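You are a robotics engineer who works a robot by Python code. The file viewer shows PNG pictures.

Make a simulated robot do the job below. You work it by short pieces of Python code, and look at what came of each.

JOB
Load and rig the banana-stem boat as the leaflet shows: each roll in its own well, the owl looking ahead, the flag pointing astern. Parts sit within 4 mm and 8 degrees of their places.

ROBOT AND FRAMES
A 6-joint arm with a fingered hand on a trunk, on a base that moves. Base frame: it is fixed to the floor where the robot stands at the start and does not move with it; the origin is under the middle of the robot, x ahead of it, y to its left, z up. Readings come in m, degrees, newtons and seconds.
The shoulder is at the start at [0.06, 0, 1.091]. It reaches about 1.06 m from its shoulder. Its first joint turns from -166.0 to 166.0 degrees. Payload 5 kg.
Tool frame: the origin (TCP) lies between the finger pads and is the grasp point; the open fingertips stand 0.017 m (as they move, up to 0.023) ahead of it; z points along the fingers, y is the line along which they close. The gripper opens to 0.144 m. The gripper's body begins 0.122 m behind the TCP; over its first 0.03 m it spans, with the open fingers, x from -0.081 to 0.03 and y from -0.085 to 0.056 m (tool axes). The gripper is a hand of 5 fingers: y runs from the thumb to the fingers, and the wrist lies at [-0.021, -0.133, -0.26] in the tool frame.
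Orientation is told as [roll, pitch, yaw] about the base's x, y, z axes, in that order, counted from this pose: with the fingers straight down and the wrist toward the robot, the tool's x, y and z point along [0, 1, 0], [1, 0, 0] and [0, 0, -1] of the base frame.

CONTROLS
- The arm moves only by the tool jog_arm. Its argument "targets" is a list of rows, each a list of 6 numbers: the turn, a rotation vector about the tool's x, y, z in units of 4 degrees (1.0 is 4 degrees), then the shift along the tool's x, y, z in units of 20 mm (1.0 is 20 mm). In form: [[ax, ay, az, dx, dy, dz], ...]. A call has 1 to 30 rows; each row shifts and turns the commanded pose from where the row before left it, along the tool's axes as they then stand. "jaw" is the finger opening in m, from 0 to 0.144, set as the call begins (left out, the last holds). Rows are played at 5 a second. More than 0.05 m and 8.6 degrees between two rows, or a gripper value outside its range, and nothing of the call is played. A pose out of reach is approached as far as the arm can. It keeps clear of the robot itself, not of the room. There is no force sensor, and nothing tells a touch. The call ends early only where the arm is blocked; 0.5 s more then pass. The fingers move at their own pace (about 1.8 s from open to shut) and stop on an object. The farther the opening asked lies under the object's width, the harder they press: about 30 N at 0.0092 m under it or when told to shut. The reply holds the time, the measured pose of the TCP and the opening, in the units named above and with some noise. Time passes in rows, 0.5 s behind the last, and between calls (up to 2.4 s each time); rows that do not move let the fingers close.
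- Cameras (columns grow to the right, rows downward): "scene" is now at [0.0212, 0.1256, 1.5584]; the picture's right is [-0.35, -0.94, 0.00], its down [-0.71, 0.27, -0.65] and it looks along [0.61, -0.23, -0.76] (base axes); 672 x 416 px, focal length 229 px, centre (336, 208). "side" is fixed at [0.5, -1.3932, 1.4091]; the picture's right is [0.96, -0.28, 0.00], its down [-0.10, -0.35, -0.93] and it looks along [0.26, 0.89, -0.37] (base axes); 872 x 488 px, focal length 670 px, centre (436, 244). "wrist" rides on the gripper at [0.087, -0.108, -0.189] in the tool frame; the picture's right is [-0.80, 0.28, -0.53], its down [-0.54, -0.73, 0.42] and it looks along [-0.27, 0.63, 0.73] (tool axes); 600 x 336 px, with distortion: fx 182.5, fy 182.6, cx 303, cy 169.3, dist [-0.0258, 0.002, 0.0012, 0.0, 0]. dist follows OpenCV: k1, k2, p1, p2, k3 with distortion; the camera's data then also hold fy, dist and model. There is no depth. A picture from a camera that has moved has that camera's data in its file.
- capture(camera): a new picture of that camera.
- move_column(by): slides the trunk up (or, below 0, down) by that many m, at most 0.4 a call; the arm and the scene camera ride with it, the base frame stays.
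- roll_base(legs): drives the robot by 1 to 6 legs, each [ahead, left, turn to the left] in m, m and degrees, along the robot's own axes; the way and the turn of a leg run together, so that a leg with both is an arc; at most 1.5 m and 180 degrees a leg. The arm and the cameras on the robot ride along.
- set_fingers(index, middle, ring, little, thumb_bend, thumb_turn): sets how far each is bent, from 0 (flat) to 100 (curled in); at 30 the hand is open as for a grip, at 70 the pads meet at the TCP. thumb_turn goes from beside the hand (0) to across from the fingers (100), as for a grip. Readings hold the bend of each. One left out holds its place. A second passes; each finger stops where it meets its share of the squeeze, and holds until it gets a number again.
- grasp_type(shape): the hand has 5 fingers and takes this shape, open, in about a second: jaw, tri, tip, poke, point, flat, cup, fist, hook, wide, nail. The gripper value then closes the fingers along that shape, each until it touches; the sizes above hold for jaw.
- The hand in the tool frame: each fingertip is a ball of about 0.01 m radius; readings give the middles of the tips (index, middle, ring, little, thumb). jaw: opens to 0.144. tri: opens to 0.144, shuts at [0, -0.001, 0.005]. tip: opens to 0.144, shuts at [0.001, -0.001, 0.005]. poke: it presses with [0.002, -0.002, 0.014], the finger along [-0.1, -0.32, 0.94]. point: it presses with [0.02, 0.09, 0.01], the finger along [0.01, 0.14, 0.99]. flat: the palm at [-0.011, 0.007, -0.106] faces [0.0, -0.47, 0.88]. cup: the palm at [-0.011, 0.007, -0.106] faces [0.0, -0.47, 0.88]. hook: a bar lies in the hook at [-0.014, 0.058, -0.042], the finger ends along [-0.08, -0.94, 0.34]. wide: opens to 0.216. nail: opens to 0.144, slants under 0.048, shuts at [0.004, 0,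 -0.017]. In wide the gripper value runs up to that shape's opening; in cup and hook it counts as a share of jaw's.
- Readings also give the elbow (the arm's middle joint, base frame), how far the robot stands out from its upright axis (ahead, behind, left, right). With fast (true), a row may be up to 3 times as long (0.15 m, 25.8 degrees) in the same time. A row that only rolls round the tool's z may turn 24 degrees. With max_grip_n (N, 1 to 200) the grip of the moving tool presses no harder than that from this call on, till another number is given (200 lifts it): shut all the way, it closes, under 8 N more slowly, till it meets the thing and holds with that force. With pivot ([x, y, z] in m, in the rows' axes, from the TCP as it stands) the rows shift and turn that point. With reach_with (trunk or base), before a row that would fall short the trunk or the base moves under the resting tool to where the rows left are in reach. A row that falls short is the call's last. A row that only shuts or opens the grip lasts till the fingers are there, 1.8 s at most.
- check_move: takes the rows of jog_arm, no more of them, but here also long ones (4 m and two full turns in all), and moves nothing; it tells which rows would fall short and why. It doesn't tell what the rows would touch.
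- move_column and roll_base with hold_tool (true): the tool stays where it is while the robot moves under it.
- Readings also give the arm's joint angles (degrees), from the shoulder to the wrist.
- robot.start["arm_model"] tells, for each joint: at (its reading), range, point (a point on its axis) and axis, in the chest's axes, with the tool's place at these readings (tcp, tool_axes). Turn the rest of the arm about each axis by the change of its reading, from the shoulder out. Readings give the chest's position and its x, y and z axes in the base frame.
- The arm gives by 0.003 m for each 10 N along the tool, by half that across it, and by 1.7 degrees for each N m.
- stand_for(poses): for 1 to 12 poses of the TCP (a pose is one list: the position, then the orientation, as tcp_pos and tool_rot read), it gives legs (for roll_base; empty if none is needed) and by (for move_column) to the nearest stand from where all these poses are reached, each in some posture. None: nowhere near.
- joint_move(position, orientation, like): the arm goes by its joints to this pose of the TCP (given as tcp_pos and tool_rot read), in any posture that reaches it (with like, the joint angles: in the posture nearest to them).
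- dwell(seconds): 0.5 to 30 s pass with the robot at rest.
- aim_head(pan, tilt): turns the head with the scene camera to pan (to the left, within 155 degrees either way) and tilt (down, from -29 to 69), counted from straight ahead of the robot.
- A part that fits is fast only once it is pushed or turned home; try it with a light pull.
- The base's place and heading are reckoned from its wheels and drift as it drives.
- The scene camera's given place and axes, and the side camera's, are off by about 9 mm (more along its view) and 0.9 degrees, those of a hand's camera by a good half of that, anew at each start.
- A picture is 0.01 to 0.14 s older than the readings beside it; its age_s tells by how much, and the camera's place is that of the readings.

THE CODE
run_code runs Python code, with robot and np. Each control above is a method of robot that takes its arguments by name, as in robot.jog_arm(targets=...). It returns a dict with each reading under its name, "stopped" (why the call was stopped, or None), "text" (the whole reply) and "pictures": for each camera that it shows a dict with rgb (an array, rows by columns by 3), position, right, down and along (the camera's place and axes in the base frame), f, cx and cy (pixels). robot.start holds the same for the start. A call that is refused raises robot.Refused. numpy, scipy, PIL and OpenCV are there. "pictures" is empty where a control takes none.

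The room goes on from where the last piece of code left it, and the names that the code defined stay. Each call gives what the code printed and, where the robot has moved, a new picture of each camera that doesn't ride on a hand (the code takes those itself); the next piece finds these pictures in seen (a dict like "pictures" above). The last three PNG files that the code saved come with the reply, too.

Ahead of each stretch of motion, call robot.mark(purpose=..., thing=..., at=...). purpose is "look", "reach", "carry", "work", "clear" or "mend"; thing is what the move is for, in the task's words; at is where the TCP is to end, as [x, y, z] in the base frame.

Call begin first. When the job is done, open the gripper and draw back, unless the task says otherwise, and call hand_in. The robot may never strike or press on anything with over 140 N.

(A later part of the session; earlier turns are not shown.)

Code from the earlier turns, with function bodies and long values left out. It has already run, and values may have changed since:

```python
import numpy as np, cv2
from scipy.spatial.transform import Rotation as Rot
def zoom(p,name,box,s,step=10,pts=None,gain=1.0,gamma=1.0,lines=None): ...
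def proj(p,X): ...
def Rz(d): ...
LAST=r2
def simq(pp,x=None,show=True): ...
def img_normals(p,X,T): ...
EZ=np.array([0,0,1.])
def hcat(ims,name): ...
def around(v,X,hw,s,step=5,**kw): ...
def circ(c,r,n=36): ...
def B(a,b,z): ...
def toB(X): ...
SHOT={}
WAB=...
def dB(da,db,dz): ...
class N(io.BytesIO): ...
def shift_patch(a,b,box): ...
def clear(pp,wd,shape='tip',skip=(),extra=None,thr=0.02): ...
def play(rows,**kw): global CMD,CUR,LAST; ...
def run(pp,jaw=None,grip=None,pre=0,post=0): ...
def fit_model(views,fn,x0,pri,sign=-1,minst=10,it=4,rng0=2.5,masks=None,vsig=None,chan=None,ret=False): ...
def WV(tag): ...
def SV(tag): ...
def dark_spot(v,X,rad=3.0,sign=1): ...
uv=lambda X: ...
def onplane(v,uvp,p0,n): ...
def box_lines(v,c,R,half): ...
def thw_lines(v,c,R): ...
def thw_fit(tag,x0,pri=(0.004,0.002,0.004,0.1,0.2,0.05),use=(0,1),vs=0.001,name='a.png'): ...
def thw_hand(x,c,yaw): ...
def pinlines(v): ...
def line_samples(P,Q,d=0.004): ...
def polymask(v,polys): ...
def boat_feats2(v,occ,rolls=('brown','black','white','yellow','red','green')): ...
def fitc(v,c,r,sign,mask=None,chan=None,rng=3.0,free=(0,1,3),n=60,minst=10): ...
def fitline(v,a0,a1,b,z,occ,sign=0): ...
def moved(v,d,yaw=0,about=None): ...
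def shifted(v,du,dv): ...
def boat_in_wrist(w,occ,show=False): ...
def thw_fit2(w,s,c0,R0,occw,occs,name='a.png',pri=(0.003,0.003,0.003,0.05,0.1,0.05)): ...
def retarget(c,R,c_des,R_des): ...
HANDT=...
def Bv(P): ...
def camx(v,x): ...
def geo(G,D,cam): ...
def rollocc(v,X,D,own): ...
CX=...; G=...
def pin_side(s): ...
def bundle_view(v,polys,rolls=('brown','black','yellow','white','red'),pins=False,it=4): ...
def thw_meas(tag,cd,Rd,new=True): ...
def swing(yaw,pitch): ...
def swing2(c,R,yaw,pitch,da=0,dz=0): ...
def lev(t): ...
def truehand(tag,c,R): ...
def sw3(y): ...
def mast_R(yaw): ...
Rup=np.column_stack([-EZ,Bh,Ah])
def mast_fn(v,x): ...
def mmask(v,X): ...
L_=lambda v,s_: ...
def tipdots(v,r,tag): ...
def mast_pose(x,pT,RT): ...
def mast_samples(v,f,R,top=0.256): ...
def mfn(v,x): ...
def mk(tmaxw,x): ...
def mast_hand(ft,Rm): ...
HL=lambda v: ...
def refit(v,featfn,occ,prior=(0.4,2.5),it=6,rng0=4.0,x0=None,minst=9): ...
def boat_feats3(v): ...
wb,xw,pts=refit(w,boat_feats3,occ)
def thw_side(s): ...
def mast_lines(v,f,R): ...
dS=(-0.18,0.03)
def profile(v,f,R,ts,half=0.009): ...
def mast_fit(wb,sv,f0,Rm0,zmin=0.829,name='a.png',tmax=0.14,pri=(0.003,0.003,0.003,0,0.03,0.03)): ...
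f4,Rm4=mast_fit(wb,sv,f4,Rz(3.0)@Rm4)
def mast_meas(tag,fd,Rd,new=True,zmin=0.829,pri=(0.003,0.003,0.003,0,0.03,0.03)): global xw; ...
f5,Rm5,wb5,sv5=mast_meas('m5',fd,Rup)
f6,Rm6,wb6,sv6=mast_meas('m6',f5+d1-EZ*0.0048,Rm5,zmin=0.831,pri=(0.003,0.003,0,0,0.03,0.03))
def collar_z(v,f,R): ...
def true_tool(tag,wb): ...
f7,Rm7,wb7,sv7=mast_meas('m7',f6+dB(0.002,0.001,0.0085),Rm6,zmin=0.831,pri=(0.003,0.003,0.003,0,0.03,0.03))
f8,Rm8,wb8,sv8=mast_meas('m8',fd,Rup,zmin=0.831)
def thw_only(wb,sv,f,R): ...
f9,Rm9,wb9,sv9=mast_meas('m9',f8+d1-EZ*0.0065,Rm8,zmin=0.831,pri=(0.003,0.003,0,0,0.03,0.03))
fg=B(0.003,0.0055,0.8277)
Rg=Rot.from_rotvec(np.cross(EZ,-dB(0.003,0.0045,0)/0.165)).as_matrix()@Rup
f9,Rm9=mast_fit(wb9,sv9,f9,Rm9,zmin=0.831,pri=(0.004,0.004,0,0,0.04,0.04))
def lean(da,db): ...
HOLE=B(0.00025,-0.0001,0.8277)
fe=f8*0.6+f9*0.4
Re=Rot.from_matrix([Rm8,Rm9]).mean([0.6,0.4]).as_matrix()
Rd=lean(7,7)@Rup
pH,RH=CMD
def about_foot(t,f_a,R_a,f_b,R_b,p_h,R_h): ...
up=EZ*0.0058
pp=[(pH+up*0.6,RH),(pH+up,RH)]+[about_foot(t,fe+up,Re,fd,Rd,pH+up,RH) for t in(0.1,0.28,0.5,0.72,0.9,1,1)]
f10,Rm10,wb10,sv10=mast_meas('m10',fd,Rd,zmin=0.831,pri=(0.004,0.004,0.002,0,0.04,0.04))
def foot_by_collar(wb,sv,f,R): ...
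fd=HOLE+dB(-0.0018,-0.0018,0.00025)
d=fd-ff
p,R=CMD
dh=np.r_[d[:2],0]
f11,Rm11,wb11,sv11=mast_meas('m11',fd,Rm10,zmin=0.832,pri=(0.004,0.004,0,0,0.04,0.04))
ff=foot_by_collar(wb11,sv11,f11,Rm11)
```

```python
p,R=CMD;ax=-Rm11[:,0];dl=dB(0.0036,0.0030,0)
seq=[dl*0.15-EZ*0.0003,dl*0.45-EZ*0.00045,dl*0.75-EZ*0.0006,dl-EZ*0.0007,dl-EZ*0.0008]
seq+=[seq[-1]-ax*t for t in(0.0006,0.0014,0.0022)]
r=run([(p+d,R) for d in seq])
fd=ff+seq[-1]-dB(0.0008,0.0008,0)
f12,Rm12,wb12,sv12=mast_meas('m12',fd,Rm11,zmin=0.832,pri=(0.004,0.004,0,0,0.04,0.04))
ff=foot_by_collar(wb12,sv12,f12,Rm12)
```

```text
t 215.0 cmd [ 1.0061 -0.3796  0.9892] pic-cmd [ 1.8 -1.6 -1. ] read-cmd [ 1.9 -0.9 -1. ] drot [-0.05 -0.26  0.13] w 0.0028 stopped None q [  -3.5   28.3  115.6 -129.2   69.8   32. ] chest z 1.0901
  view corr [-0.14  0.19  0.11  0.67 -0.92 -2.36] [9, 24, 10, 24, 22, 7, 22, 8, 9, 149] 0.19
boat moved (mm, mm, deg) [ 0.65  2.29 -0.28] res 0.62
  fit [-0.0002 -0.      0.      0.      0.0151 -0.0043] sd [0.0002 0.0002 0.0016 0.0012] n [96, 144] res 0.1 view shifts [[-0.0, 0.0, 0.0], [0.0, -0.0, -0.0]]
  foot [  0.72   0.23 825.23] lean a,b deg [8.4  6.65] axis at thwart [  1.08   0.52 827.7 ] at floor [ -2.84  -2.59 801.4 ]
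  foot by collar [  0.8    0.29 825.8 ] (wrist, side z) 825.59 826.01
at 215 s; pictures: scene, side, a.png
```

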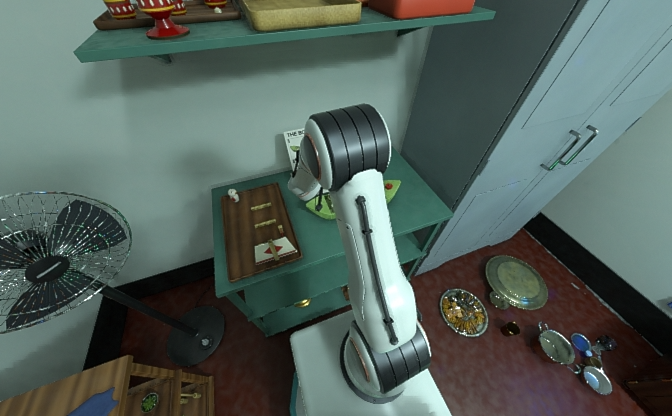

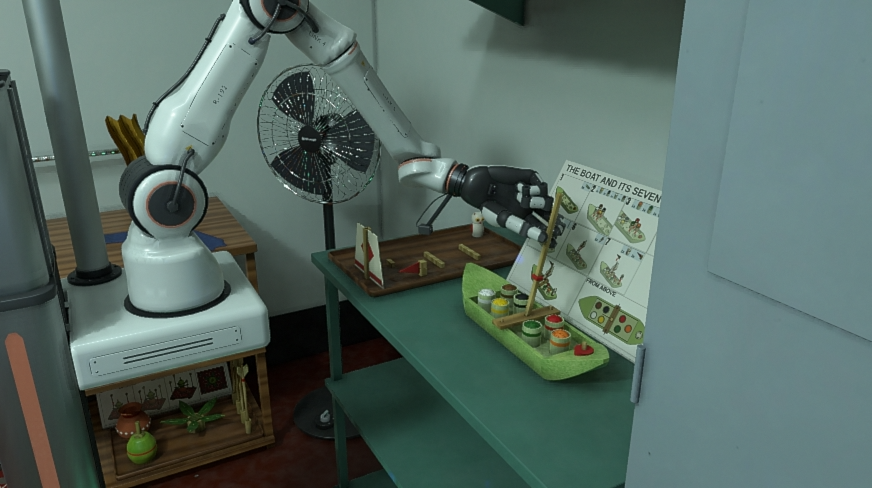

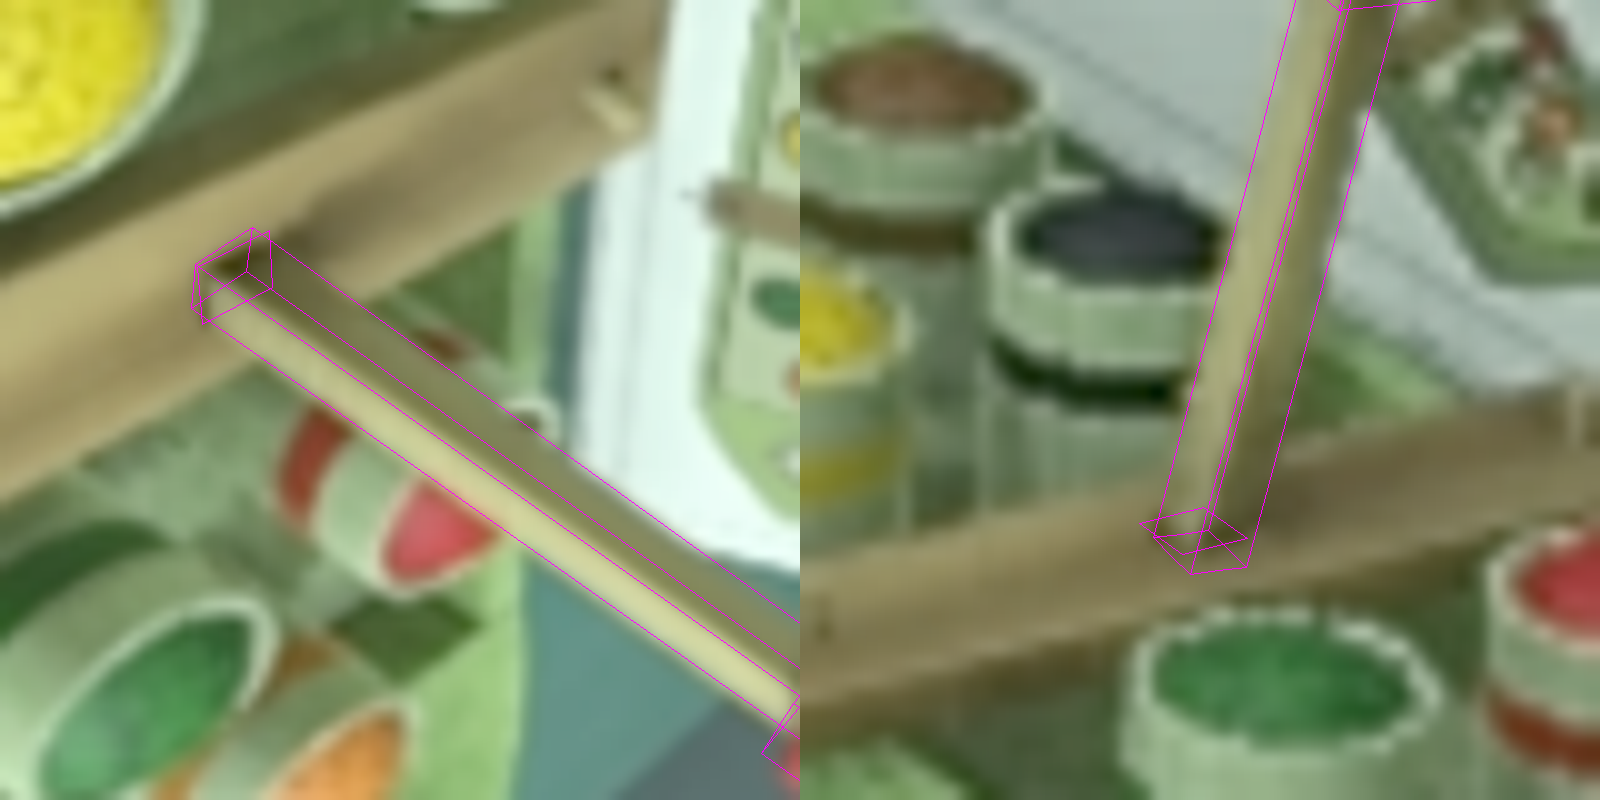

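```python
pH,RH=CMD;ax=-Rm12[:,0];piv=ff+ax*(0.8277-ff[2])/ax[2]
robot.mark(purpose='carry',thing='mast',at=[float(x) for x in B(-0.005,0,0.951)])
def straighten(t,dep):
    Q=Rot.from_rotvec(Rot.from_matrix(Rup@Rm12.T).as_rotvec()*t).as_matrix();c=piv*(1-t)+HOLE*t
    return c+Q@(pH-piv)-Q@ax*dep,Q@RH
seq=[(0.08,0.0005),(0.25,0.001),(0.45,0.0015),(0.65,0.002),(0.85,0.003),(1,0.005),(1,0.009),(1,0.014),(1,0.018),(1,0.021)]
r=run([straighten(*q) for q in seq])
fd=HOLE-EZ*(0.0019+0.021)
f13,Rm13,wb13,sv13=mast_meas('m13',fd,Rup,zmin=0.832,pri=(0.004,0.004,0,0,0.04,0.04))
ff=foot_by_collar(wb13,sv13,f13,Rm13)
```

```text
t 217.5 cmd [ 0.9822 -0.3587  0.9699] pic-cmd [ 1.9 -2.2 -0.8] read-cmd [ 1.8 -1.  -0.7] drot [0.05 0.05 0.4 ] w 0.0034 stopped None q [  -8.    35.5  118.6 -141.8   88.8   36.7] chest z 1.0902
  view corr [ 0.01 -0.07  0.01  2.11 -1.4  -2.99] [10, 24, 9, 24, 12, 16, 19, 8, 9, 117] 0.29
boat moved (mm, mm, deg) [ 0.66  2.31 -0.29] res 0.59
  fit [ 0.0007 -0.001   0.      0.     -0.0129  0.002 ] sd [0.0002 0.0003 0.0021 0.0014] n [68, 132] res 0.12 view shifts [[-0.0, 0.0, -0.0], [0.0, -0.0, 0.0]]
  foot [  1.32   0.42 804.8 ] lean a,b deg [-0.74 -0.12] axis at thwart [  1.02   0.38 827.7 ] at floor [  1.36   0.43 801.4 ]
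  foot by collar [  1.32   0.42 804.26] (wrist, side z) 803.96 804.57
at 217 s; pictures: scene, side, a.png
```

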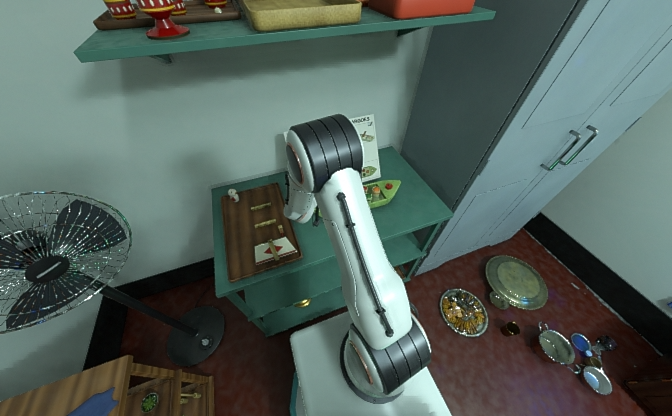

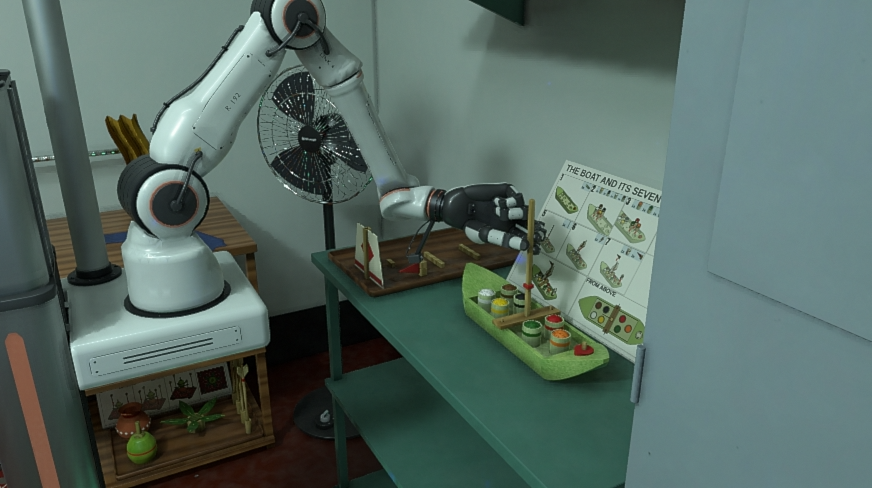

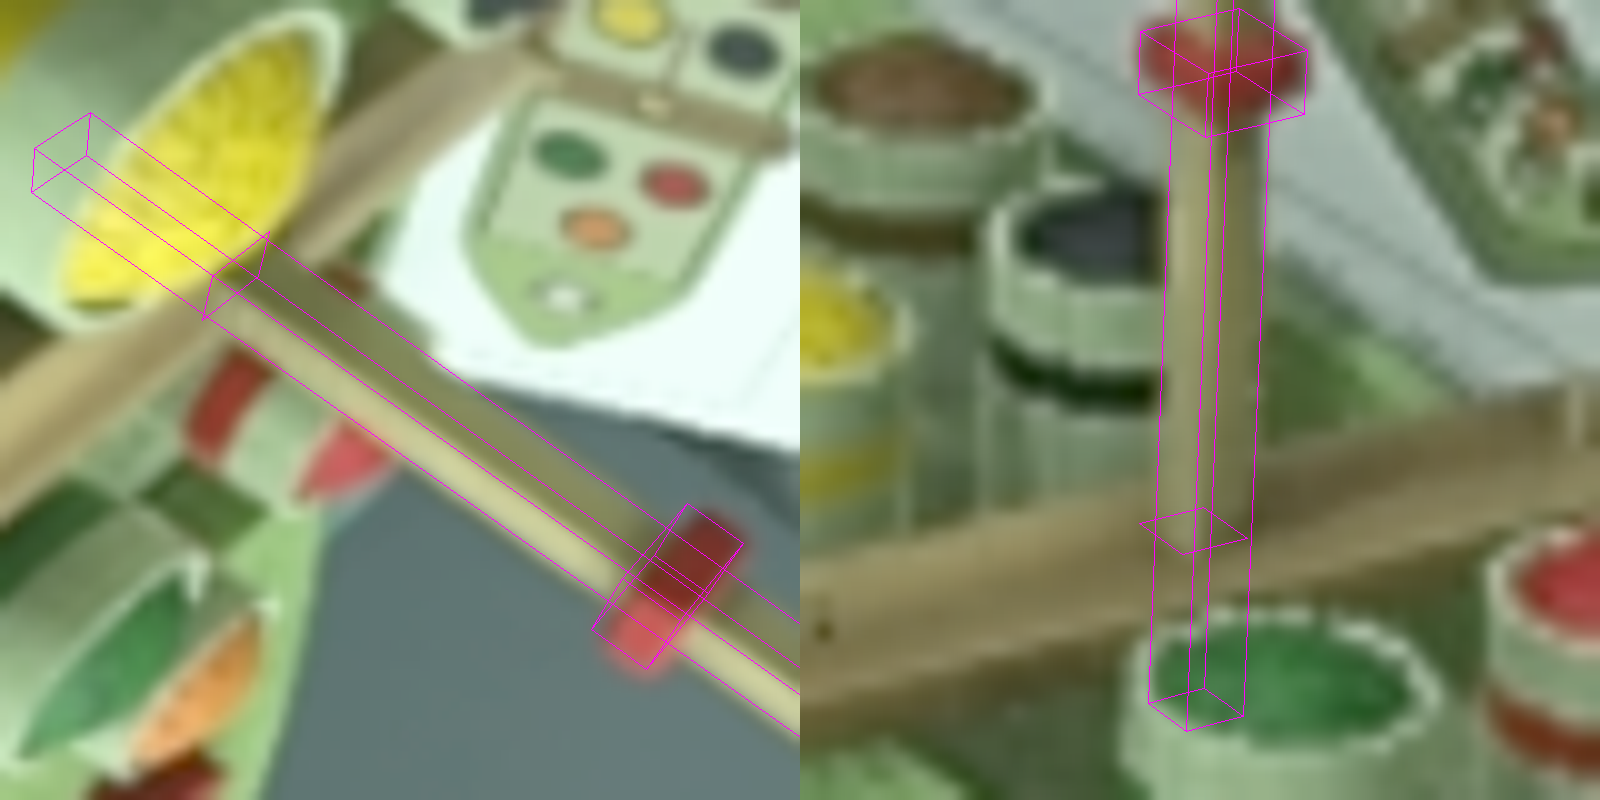

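```python
tg=retarget(ff,Rm13,B(0.0002,-0.0002,ff[2]),Rup);print((tg[0]-CMD[0])*1000)
r=run([tg,tg]+[(tg[0]-EZ*d,tg[1]) for d in(0.0013,0.0025,0.0036,0.0046)])
f14,Rm14,wb14,sv14=mast_meas('m14',B(0.0003,-0.0002,0.80),Rup,zmin=0.832,pri=(0.004,0.004,0,0,0.04,0.04))
ff=foot_by_collar(wb14,sv14,f14,Rm14)
```

```text
[-0.0968 -1.0519  0.116 ]
t 218.8 cmd [ 0.9821 -0.3598  0.9654] pic-cmd [ 1.9 -1.5 -0.1] read-cmd [0.9 0.7 0.5] drot [-0.07  0.33  0.47] w 0.0048 stopped None q [  -7.8   35.4  118.7 -141.3   87.9   37.2] chest z 1.0901
  view corr [-0.06 -0.17 -0.06  1.93 -1.28 -2.36] [8, 24, 8, 24, 11, 16, 15, 6, 8, 118] 0.23
boat moved (mm, mm, deg) [ 0.66  2.33 -0.28] res 0.6
  fit [-0.0001 -0.002   0.      0.     -0.0169 -0.0005] sd [0.0002 0.0003 0.0024 0.0016] n [61, 126] res 0.13 view shifts [[-0.0, 0.0, -0.0], [0.0, -0.0, 0.0]]
  foot [  2.23  -0.62 800.  ] lean a,b deg [-0.97  0.03] axis at thwart [  1.76  -0.61 827.7 ] at floor [  2.21  -0.62 801.4 ]
  foot by collar [  2.21  -0.62 800.95] (wrist, side z) 800.46 801.44
at 219 s; pictures: scene, side, a.png
```

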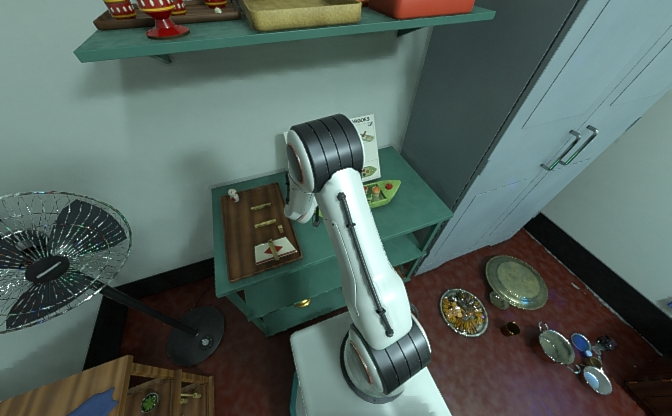

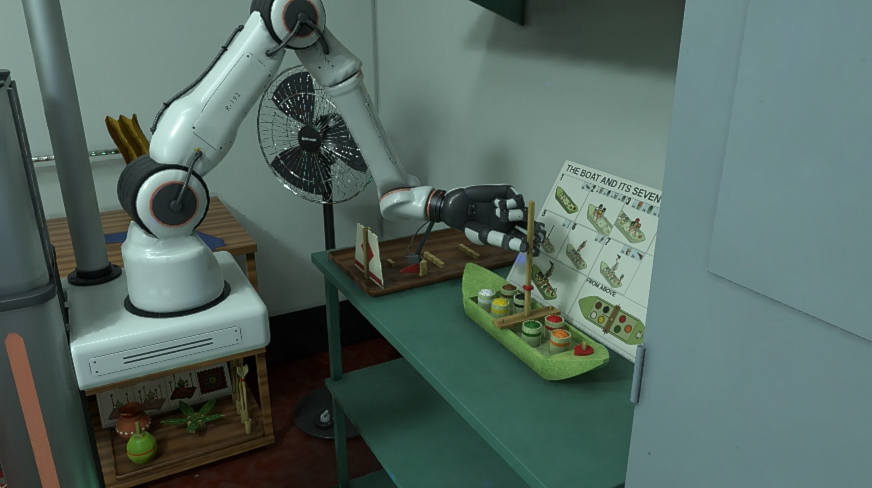

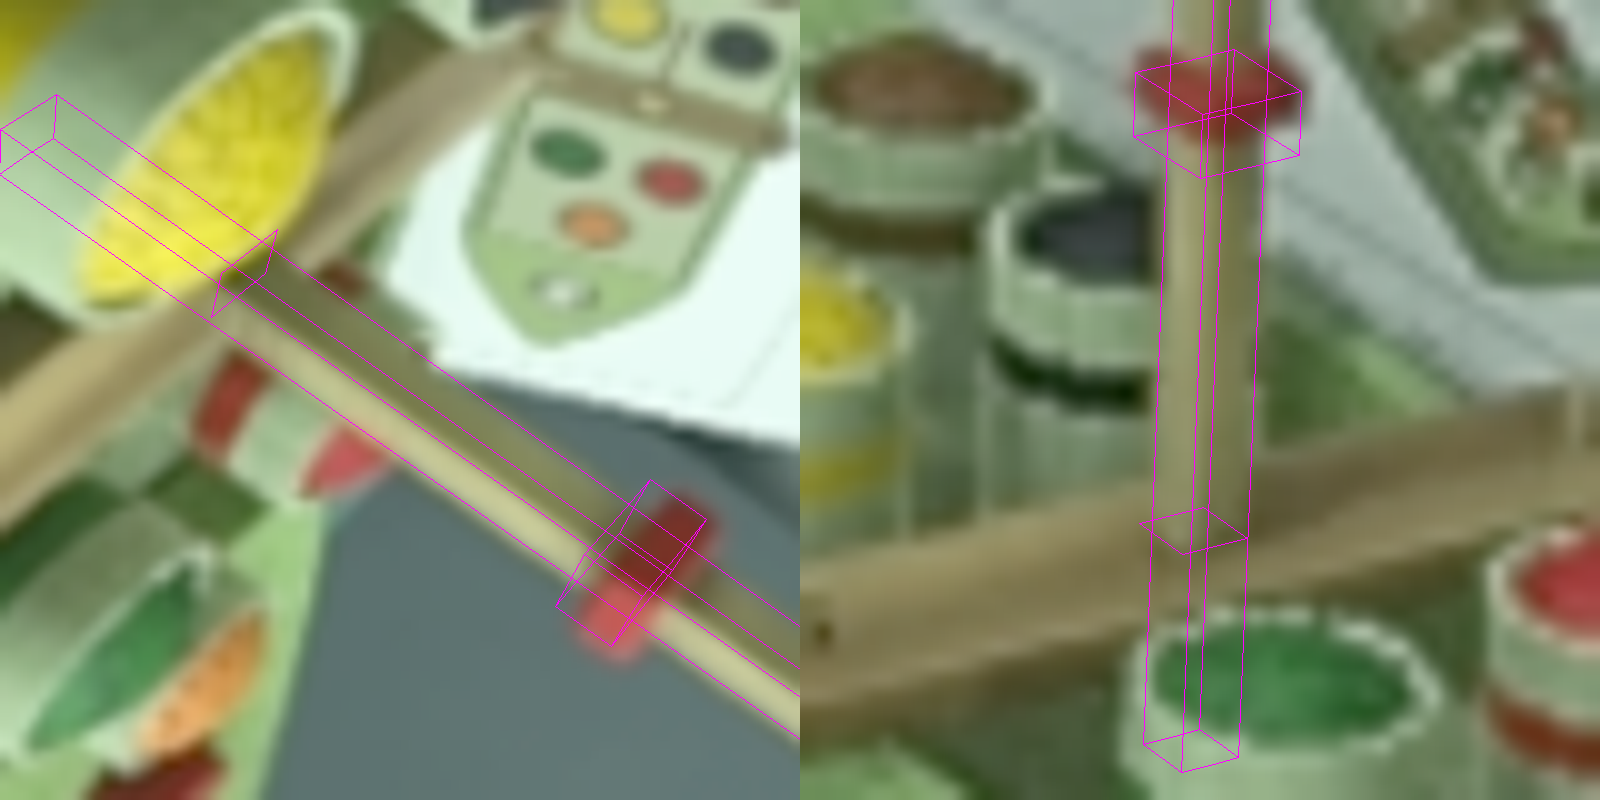

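```python
def inhand_mast(t,v,f,R):
    p_,R_=true_tool(t,v);ax=R_.T@R[:,0];ft=R_.T@(f-p_);g=ft-ax*ft[0]/ax[0]
    cz=collar_z(v,f,R)/1000;c=f-R[:,0]*(cz-f[2])/(-R[2,0])
    # lateral place of the collar and of a point 40 mm under it in the raw wrist picture
    print(t,'grip pt',(g*1000).round(2),'dir y,z deg',np.degrees(ax[1:]).round(2),'collar x',round((R_.T@(c-p_))[0]*1000,2),'tool a,b,z',(toB(p_)*1000).round(2))
for t,v,f,R in[('m8',wb8,f8,Rm8),('m10',wb10,f10,Rm10),('m11',wb11,f11,Rm11),('m12',wb12,f12,Rm12),('m13',wb13,f13,Rm13),('m14',wb14,f14,Rm14)]: inhand_mast(t,v,f,R)
thw_only(wb14,sv14,f14,Rm14)
print(shift_patch(SHOT['m8']['s']['rgb'],SHOT['m14']['s']['rgb'],(490,314,516,333)),shift_patch(SHOT['m8']['s']['rgb'],SHOT['m13']['s']['rgb'],(490,314,516,333)))
for t,v in[('m13',sv13),('m14',sv14)]:
    f,R={'m13':(f13,Rm13),'m14':(f14,Rm14)}[t]
    for lo_,hi_ in[(0.035,0.07),(0.095,0.13),(0.2,0.24)]: profile(v,f,R,np.arange(lo_,hi_,0.002))
```

```text
m8 grip pt [ 0.   -1.68  9.53] dir y,z deg [3.75 0.86] collar x 80.88 tool a,b,z [ -8.99   0.99 997.74]
m10 grip pt [ 0.   -1.9   9.31] dir y,z deg [4.94 0.65] collar x 80.89 tool a,b,z [  8.69  19.71 995.71]
m11 grip pt [ 0.   -1.91  9.26] dir y,z deg [4.95 0.69] collar x 80.86 tool a,b,z [ 10.74  18.68 992.12]
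m12 grip pt [ 0.   -1.67  9.7 ] dir y,z deg [ 4.67 -0.14] collar x 80.89 tool a,b,z [ 15.35  20.92 989.04]
m13 grip pt [ 0.   -1.98  9.13] dir y,z deg [5.28 0.95] collar x 80.79 tool a,b,z [ -9.99   1.8  969.04]
m14 grip pt [ 0.   -2.35  8.24] dir y,z deg [5.58 1.85] collar x 80.32 tool a,b,z [ -8.86   1.57 965.18]
  fit [ 0.0001 -0.0003 -0.0001 -0.0005] sd [0.0003 0.0006 0.0002 0.0035] n [156] res 0.21 view shifts [[0.0, 0.0, 0.0]]
   thwart centre [  0.07  -0.11 823.59]
  fit [ 0.0004 -0.0011 -0.0002  0.0006] sd [0.0003 0.0005 0.0003 0.0037] n [117] res 0.14 view shifts [[0.0, 0.0, 0.0]]
   thwart centre [  0.97   0.   823.49]
  fit [ 0.0004 -0.001  -0.0003  0.0004] sd [0.0001 0.0002 0.0001 0.003 ] n [158, 114] res 0.19 view shifts [[0.0, 0.0, 0.0], [0.0, 0.0, 0.0]]
   thwart centre [  0.85   0.06 823.39]
(array([0.2 , 0.08], dtype=float32), 0.976) (array([0.1 , 0.03], dtype=float32), 0.994)
   model edges [-5.58 -0.95  5.58] seen [(-5.56, 41), (-2.78, 9), (-0.24, 22), (3.32, 6), (5.12, 12), (7.24, 6)]
   model edges [-5.58 -0.95  5.58] seen [(-4.17, 13), (-0.54, 26), (2.37, 4), (5.11, 13), (7.31, 10)]
   model edges [-5.58 -0.95  5.58] seen [(-5.7, 59), (-3.13, 14), (-0.44, 17), (3.23, 9), (6.1, 24)]
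   model edges [-5.58 -0.95  5.58] seen [(-5.5, 34), (-0.28, 20), (5.16, 6), (7.54, 11)]
   model edges [-5.58 -0.95  5.58] seen [(-3.89, 13), (-0.39, 20), (3.86, 4), (5.62, 10), (7.58, 5)]
   model edges [-5.58 -0.95  5.58] seen [(-5.66, 65), (-3.11, 17), (-0.44, 21), (4.17, 14), (5.67, 12)]
at 219 s; pictures: none, as the robot has not moved
```

```python
pH,RH=CMD
Re=lean(-0.5,0.1)@Rup;pe=B(0.0010,-0.0006,0.8277)          # axis at the thwart, once unloaded
lift=0.0030
Rd=lean(3.6,3.6)@Rup;pd=B(0.0024,0.0019,0.8277)
pp=[(pH+EZ*lift*0.7,RH),(pH+EZ*lift,RH)]+[about_foot(t,pe,Re,pd,Rd,pH+EZ*lift,RH) for t in(0.2,0.5,0.8,1)]
robot.mark(purpose='mend',thing='mast',at=[float(x) for x in pp[-1][0]])
r=run(pp)
fd=B(0.0014,0.0009,0.8277)+(lean(4,4)@Rup)[:,0]*0.025
f15,Rm15,wb15,sv15=mast_meas('m15',fd,lean(4,4)@Rup,zmin=0.832,pri=(0.004,0.004,0,0,0.04,0.04))
ff=foot_by_collar(wb15,sv15,f15,Rm15);inhand_mast('m15',wb15,f15,Rm15)
```

```text
t 220.5 cmd [ 0.9951 -0.369   0.9683] pic-cmd [ 0.1 -1.3  0.3] read-cmd [ 1.7 -1.1 -1.8] drot [-0.06 -0.17  0.19] w 0.0046 stopped None q [  -5.8   32.9  117.2 -136.    79.1   36.2] chest z 1.0902
  view corr [-0.15  0.13  0.17 -0.33 -3.13 -1.51] [18, 24, 13, 24, 14, 7, 20, 8, 10, 128] 0.22
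boat moved (mm, mm, deg) [ 0.66  2.24 -0.29] res 0.62
  fit [-0.     -0.0011  0.      0.     -0.0069  0.0026] sd [0.0002 0.0003 0.002  0.0014] n [66, 118] res 0.11 view shifts [[-0.0, 0.0, 0.0], [0.0, -0.0, -0.0]]
  foot [  0.73  -1.04 802.82] lean a,b deg [3.59 3.84] axis at thwart [  2.3    0.63 827.7 ] at floor [  0.64  -1.14 801.4 ]
  foot by collar [  0.73  -1.04 802.84] (wrist, side z) 802.49 803.18
m15 grip pt [ 0.   -2.16  8.48] dir y,z deg [4.47 1.19] collar x 80.42 tool a,b,z [  2.53  11.92 967.  ]
at 221 s; pictures: scene, side, a.png
```

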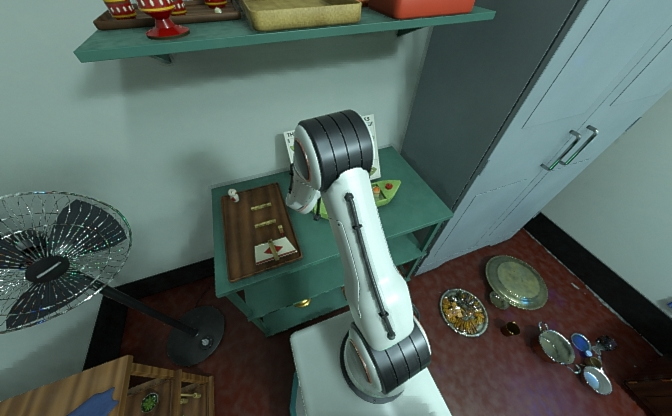

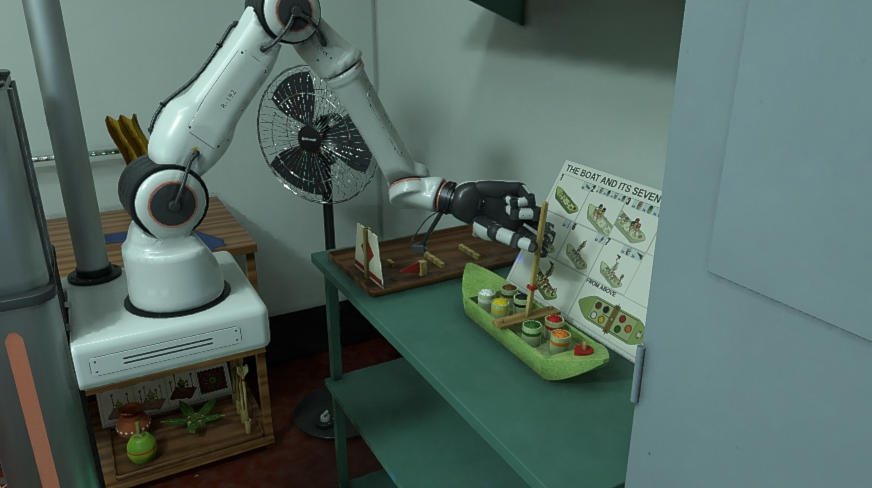

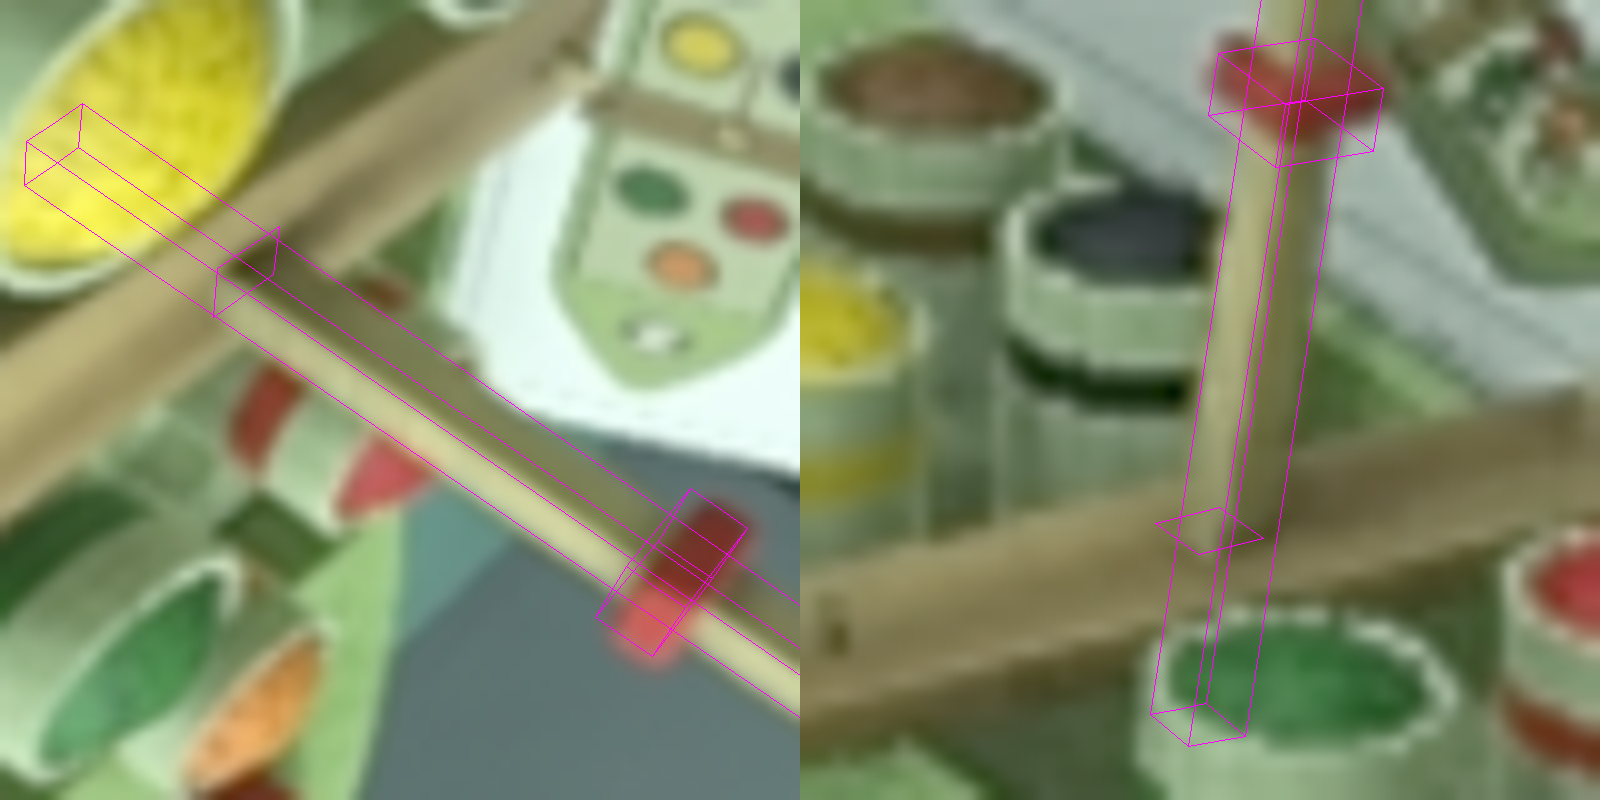

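```python
def boat_feats4(v):
    F=boat_feats3(v)[:-1];D=dict(rolls=list(WAB),pins=False)
    for j,z in((19,819.7),):
        X,T=line_samples(Bv([-110,-51.2,z])[0],Bv([110,-51.2,z])[0],0.003);F.append((X,T,np.abs(np.array([toB(x)[0] for x in X]))>0.03,dict(sign=0)))
    X,T=line_samples(Bv([G[18],-48,819.7])[0],Bv([G[18],-20,819.7])[0],0.003);F.append((X,T,np.ones(len(X),bool),dict(sign=0)))
    return F
out={}
for t,f,R,v in[('m8',f8,Rm8,wb8),('m13',f13,Rm13,wb13),('m14',f14,Rm14,wb14),('m15',f15,Rm15,wb15)]:
    w=WV(t);mp=cv2.convexHull(np.vstack(box_lines(v,f-R[:,0]*0.12,R,(0.123,0.007,0.007))).astype(np.float32))[:,0]
    print(t);w2,x2,pts=refit(w,lambda v:boat_feats3(v)[:-1],polymask(w,HANDT+[mp]),x0=xw,rng0=3)
    sv_=shifted(SV(t),*dS)
    f2,R2=mast_fit(w2,sv_,f,R,zmin=0.832,pri=(0.004,0.004,0,0,0.04,0.04),name='x.png')
    thw_only(w2,sv_,f2,R2);out[t]=(w2,f2,R2)
w2=out['m15'][0]
pl=lambda v:[proj(v,circ(Bv([0,b,z])[0],0.0025,13)[0]) for b in(-55.3,54.8) for z in(827.7,832.5)]
hcat([around(w2,B(0,-0.055,0.83),12,35,gamma=0.8,step=0,lines=pl(w2)),around(w2,B(0,0.055,0.83),12,35,gamma=0.8,step=0,lines=pl(w2))],'b.png')
```

```text
m8
  view corr [ 0.85 -0.34 -0.41  2.34 -0.25  0.47] [12, 24, 11, 24, 23, 24, 18, 7, 9] 0.22
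  fit [ 0.0001  0.0002  0.      0.     -0.0126 -0.0094] sd [0.0002 0.0002 0.0015 0.001 ] n [101, 162] res 0.13 view shifts [[-0.0, 0.0, -0.0], [0.1, -0.0, 0.0]]
  foot [  0.31   0.02 832.99] lean a,b deg [-0.71  0.44] axis at thwart [  0.38  -0.02 827.7 ] at floor [  0.7   -0.22 801.4 ]
  fit [ 0.0008 -0.0006  0.     -0.0083] sd [0.0002 0.0005 0.0002 0.0035] n [141] res 0.21 view shifts [[0.0, 0.0, 0.0]]
   thwart centre [  0.57   0.47 823.72]
  fit [ 0.0003 -0.0006 -0.0002 -0.0006] sd [0.0003 0.0005 0.0003 0.0036] n [118] res 0.13 view shifts [[0.0, 0.0, 0.0]]
   thwart centre [  0.42  -0.04 823.54]
  fit [ 0.0007 -0.0007  0.     -0.0072] sd [0.0001 0.0002 0.0001 0.0029] n [137, 122] res 0.2 view shifts [[0.0, 0.0, 0.0], [0.0, 0.0, 0.0]]
   thwart centre [  0.58   0.41 823.71]
m13
  view corr [ 0.24 -0.15 -0.2   2.08 -1.43 -1.46] [10, 24, 9, 24, 12, 16, 17, 6, 9] 0.17
  fit [ 0.0002  0.0002  0.      0.     -0.0045 -0.003 ] sd [0.0002 0.0003 0.002  0.0014] n [70, 128] res 0.12 view shifts [[-0.0, 0.0, -0.0], [0.0, -0.0, 0.0]]
  foot [  1.13   0.61 804.8 ] lean a,b deg [-1.    0.06] axis at thwart [  0.74   0.63 827.7 ] at floor [  1.19   0.61 801.4 ]
  fit [ 0.0009 -0.0001  0.     -0.0007] sd [0.0003 0.0006 0.0002 0.0036] n [153] res 0.2 view shifts [[0.0, 0.0, 0.0]]
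   thwart centre [  0.02   0.7  823.73]
  fit [ 0.0005 -0.0007 -0.0001  0.0002] sd [0.0003 0.0005 0.0003 0.0036] n [122] res 0.12 view shifts [[0.0, 0.0, 0.0]]
   thwart centre [  0.62   0.15 823.55]
  fit [ 0.0011 -0.0005 -0.0002 -0.0012] sd [0.0001 0.0002 0.0001 0.0029] n [155, 122] res 0.19 view shifts [[0.0, 0.0, 0.0], [0.0, 0.0, 0.0]]
   thwart centre [  0.48   0.77 823.5 ]
m14
  view corr [ 0.21 -0.29 -0.27  2.42 -0.64 -1.87] [10, 24, 8, 24, 9, 15, 17, 7, 8] 0.2
  fit [-0.0001 -0.0003  0.      0.     -0.005  -0.0031] sd [0.0002 0.0003 0.0024 0.0016] n [59, 121] res 0.12 view shifts [[-0.0, 0.0, -0.0], [0.0, -0.0, 0.0]]
  foot [  2.5   -0.74 800.  ] lean a,b deg [-1.26  0.21] axis at thwart [  1.89  -0.64 827.7 ] at floor [  2.47  -0.74 801.4 ]
  fit [ 0.0004 -0.0008  0.0001 -0.0016] sd [0.0003 0.0006 0.0002 0.0038] n [151] res 0.22 view shifts [[0.0, 0.0, 0.0]]
   thwart centre [  0.67   0.03 823.78]
  fit [ 0.0004 -0.0011 -0.0002  0.0006] sd [0.0003 0.0005 0.0003 0.0037] n [117] res 0.14 view shifts [[0.0, 0.0, 0.0]]
   thwart centre [  0.97   0.   823.49]
  fit [ 0.0006 -0.0013 -0.0001 -0.0009] sd [0.0001 0.0002 0.0001 0.0031] n [154, 115] res 0.18 view shifts [[0.0, 0.0, 0.0], [0.0, 0.0, 0.0]]
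   thwart centre [  1.16   0.12 823.63]
m15
  view corr [ 0.43 -0.06 -0.07  0.77 -1.34 -1.36] [14, 24, 11, 24, 14, 15, 21, 7, 9] 0.23
  fit [-0.0001 -0.0003  0.      0.     -0.0059 -0.0047] sd [0.0002 0.0003 0.002  0.0014] n [67, 117] res 0.11 view shifts [[-0.0, 0.0, 0.0], [0.0, -0.0, -0.0]]
  foot [  0.98  -1.24 802.82] lean a,b deg [3.25 4.11] axis at thwart [  2.4    0.55 827.7 ] at floor [  0.9   -1.34 801.4 ]
  fit [ 0.0001 -0.0009  0.     -0.0088] sd [0.0002 0.0005 0.0002 0.0029] n [161] res 0.17 view shifts [[0.0, 0.0, 0.0]]
   thwart centre [  0.67  -0.25 823.75]
  fit [ 0.0004 -0.0014 -0.0003 -0.0007] sd [0.0003 0.0005 0.0003 0.0037] n [116] res 0.13 view shifts [[0.0, 0.0, 0.0]]
   thwart centre [  1.3   -0.05 823.43]
  fit [ 0.0003 -0.0015 -0.0002 -0.0069] sd [0.0001 0.0001 0.0001 0.0027] n [161, 118] res 0.15 view shifts [[0.0, 0.0, 0.0], [0.0, 0.0, 0.0]]
   thwart centre [  1.29  -0.13 823.49]
at 221 s; pictures: x.png, b.png
```

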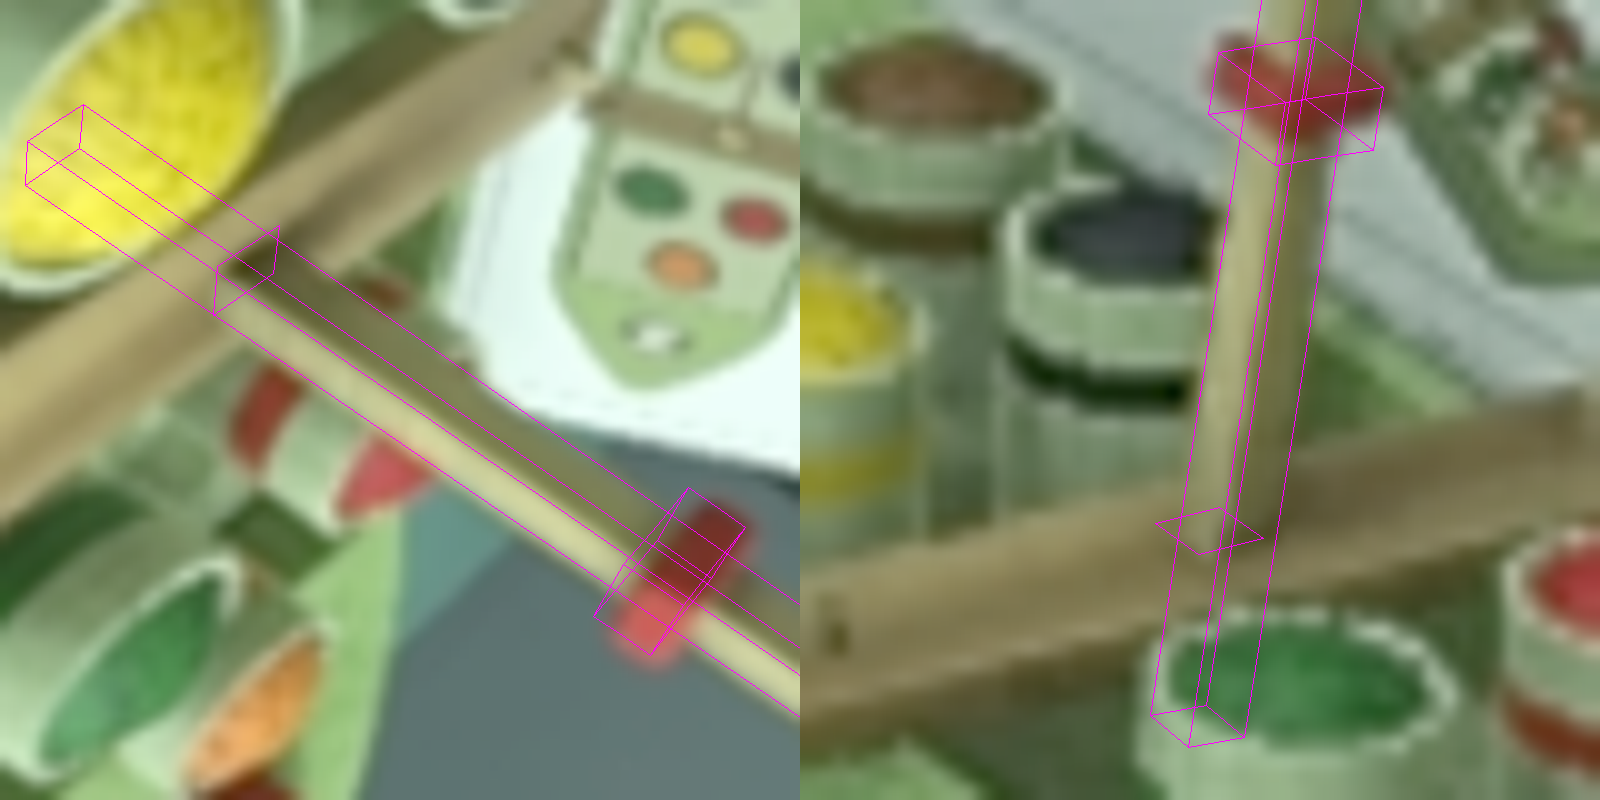

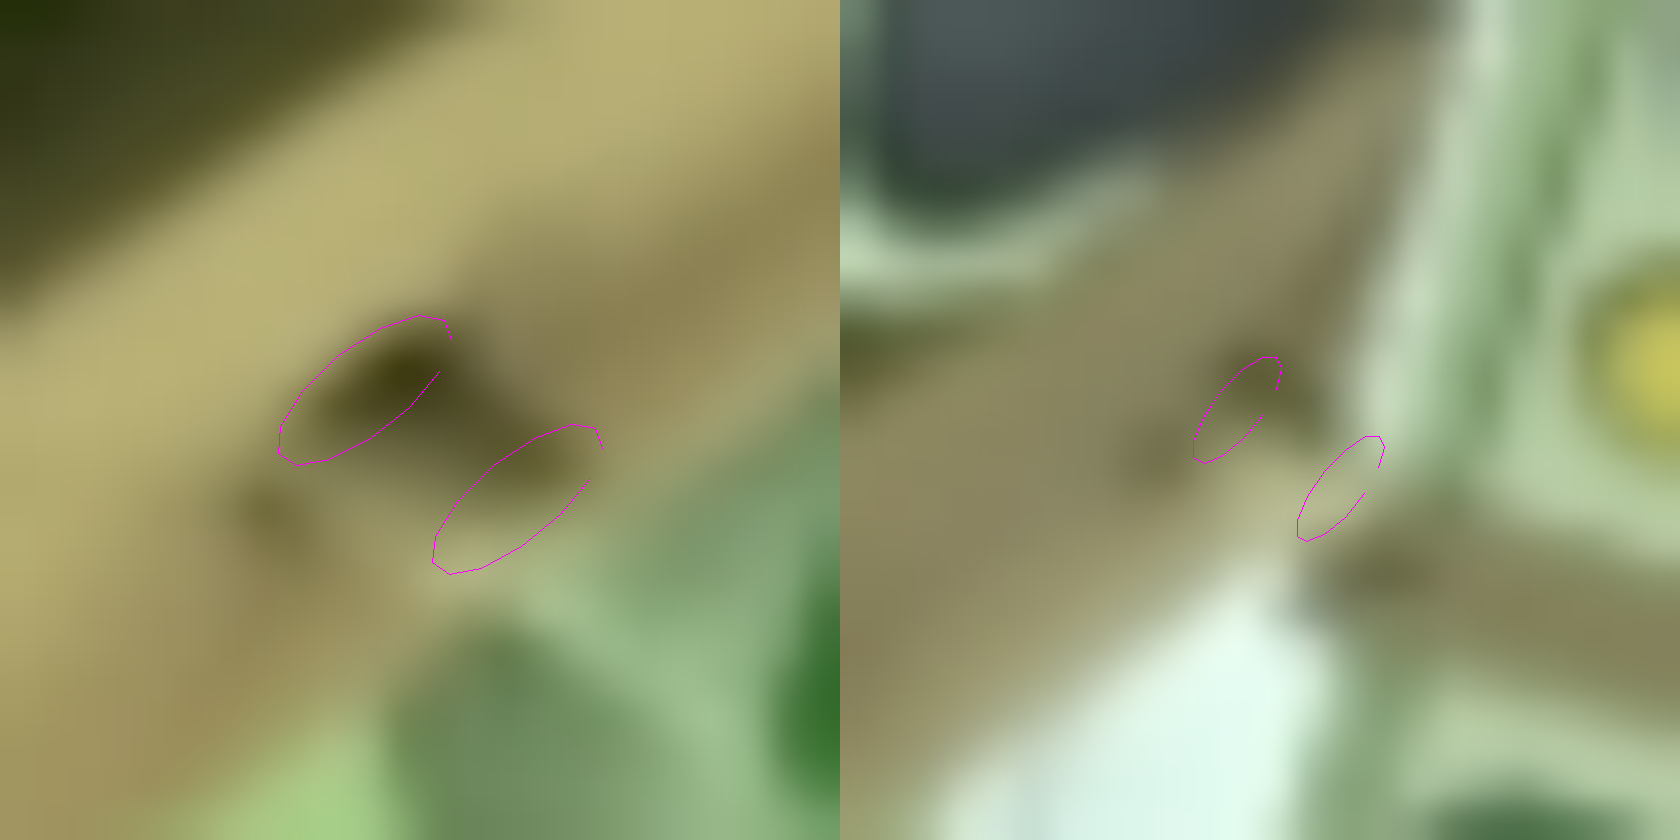

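```python
sq=lambda v,c,h:[proj(v,np.array([c+dB(a*h,b*h,0) for a,b in[(1,1),(1,-1),(-1,-1),(-1,1),(1,1)]]))]
HH=B(0,-0.0002,0.8014)
ims=[];vs=[]
for t in('or_hov','or_in','rd_in','wh_in'):
    v=camx(WV(t),CX[t]);vs.append(v);ims.append(around(v,HH,8,30,gamma=0.8,step=0,lines=sq(v,HH,0.0046)))
hcat(ims,'a.png')
def hfn(v,x):
    X=[];T=[];c=B(x[0],x[1],0.8014);h=x[2]
    P_=[c+dB(a*h,b*h,0) for a,b in[(1,1),(-1,1),(-1,-1),(1,-1),(1,1)]]
    for i in range(4):
        t_=np.linspace(0.25,0.75,5);X+=list(P_[i]+t_[:,None]*(P_[i+1]-P_[i]));T+=[(P_[i+1]-P_[i])/(2*h)]*5
    X=np.array(X);T=np.array(T);u_,n_=img_normals(v,X,T);T[((u_-proj(v,c))*n_).sum(1)<0]*=-1
    return X,T
fit_model(vs,hfn,[0,-0.0002,0.0046],[0.001,0.001,0.001],sign=1,minst=5,rng0=1.5)
st=[t for t in SHOT if t[:2] in('ye','wh','rd','or','bk') or t in('gr_pre','gr_grip')]
ims=[]
for t in('bk_pre','ye_pre','wh_pre','rd_pre','or_pre','gr_pre'):
    v=shifted(SV(t),*dS);ims.append(around(v,HH,6,26,gamma=0.8,step=0,lines=sq(v,HH,0.0046)))
hcat(ims,'b.png')
fit_model([shifted(SV(t),*dS) for t in('bk_pre','ye_pre','wh_pre','rd_pre','or_pre','gr_pre')],hfn,[0,-0.0002,0.0046],[0.001,0.001,0.001],sign=1,minst=4,rng0=1.25)
```

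```text
fit [-0.     -0.0003  0.0044] sd [0.0001 0.0001 0.0001] n [20, 20, 20, 20] res 0.04 view shifts [[0.0, 0.0, 0.0], [0.0, 0.0, 0.0], [0.0, 0.0, 0.0], [0.0, 0.0, 0.0]]
  fit [ 0.     -0.0004  0.004 ] sd [0.0002 0.0002 0.0001] n [20, 20, 20, 20, 20, 20] res 0.07 view shifts [[0.0, 0.0, 0.0], [0.0, 0.0, 0.0], [0.0, 0.0, 0.0], [0.0, 0.0, 0.0], [0.0, 0.0, 0.0], [0.0, 0.0, 0.0]]
at 221 s; pictures: a.png, b.png
```

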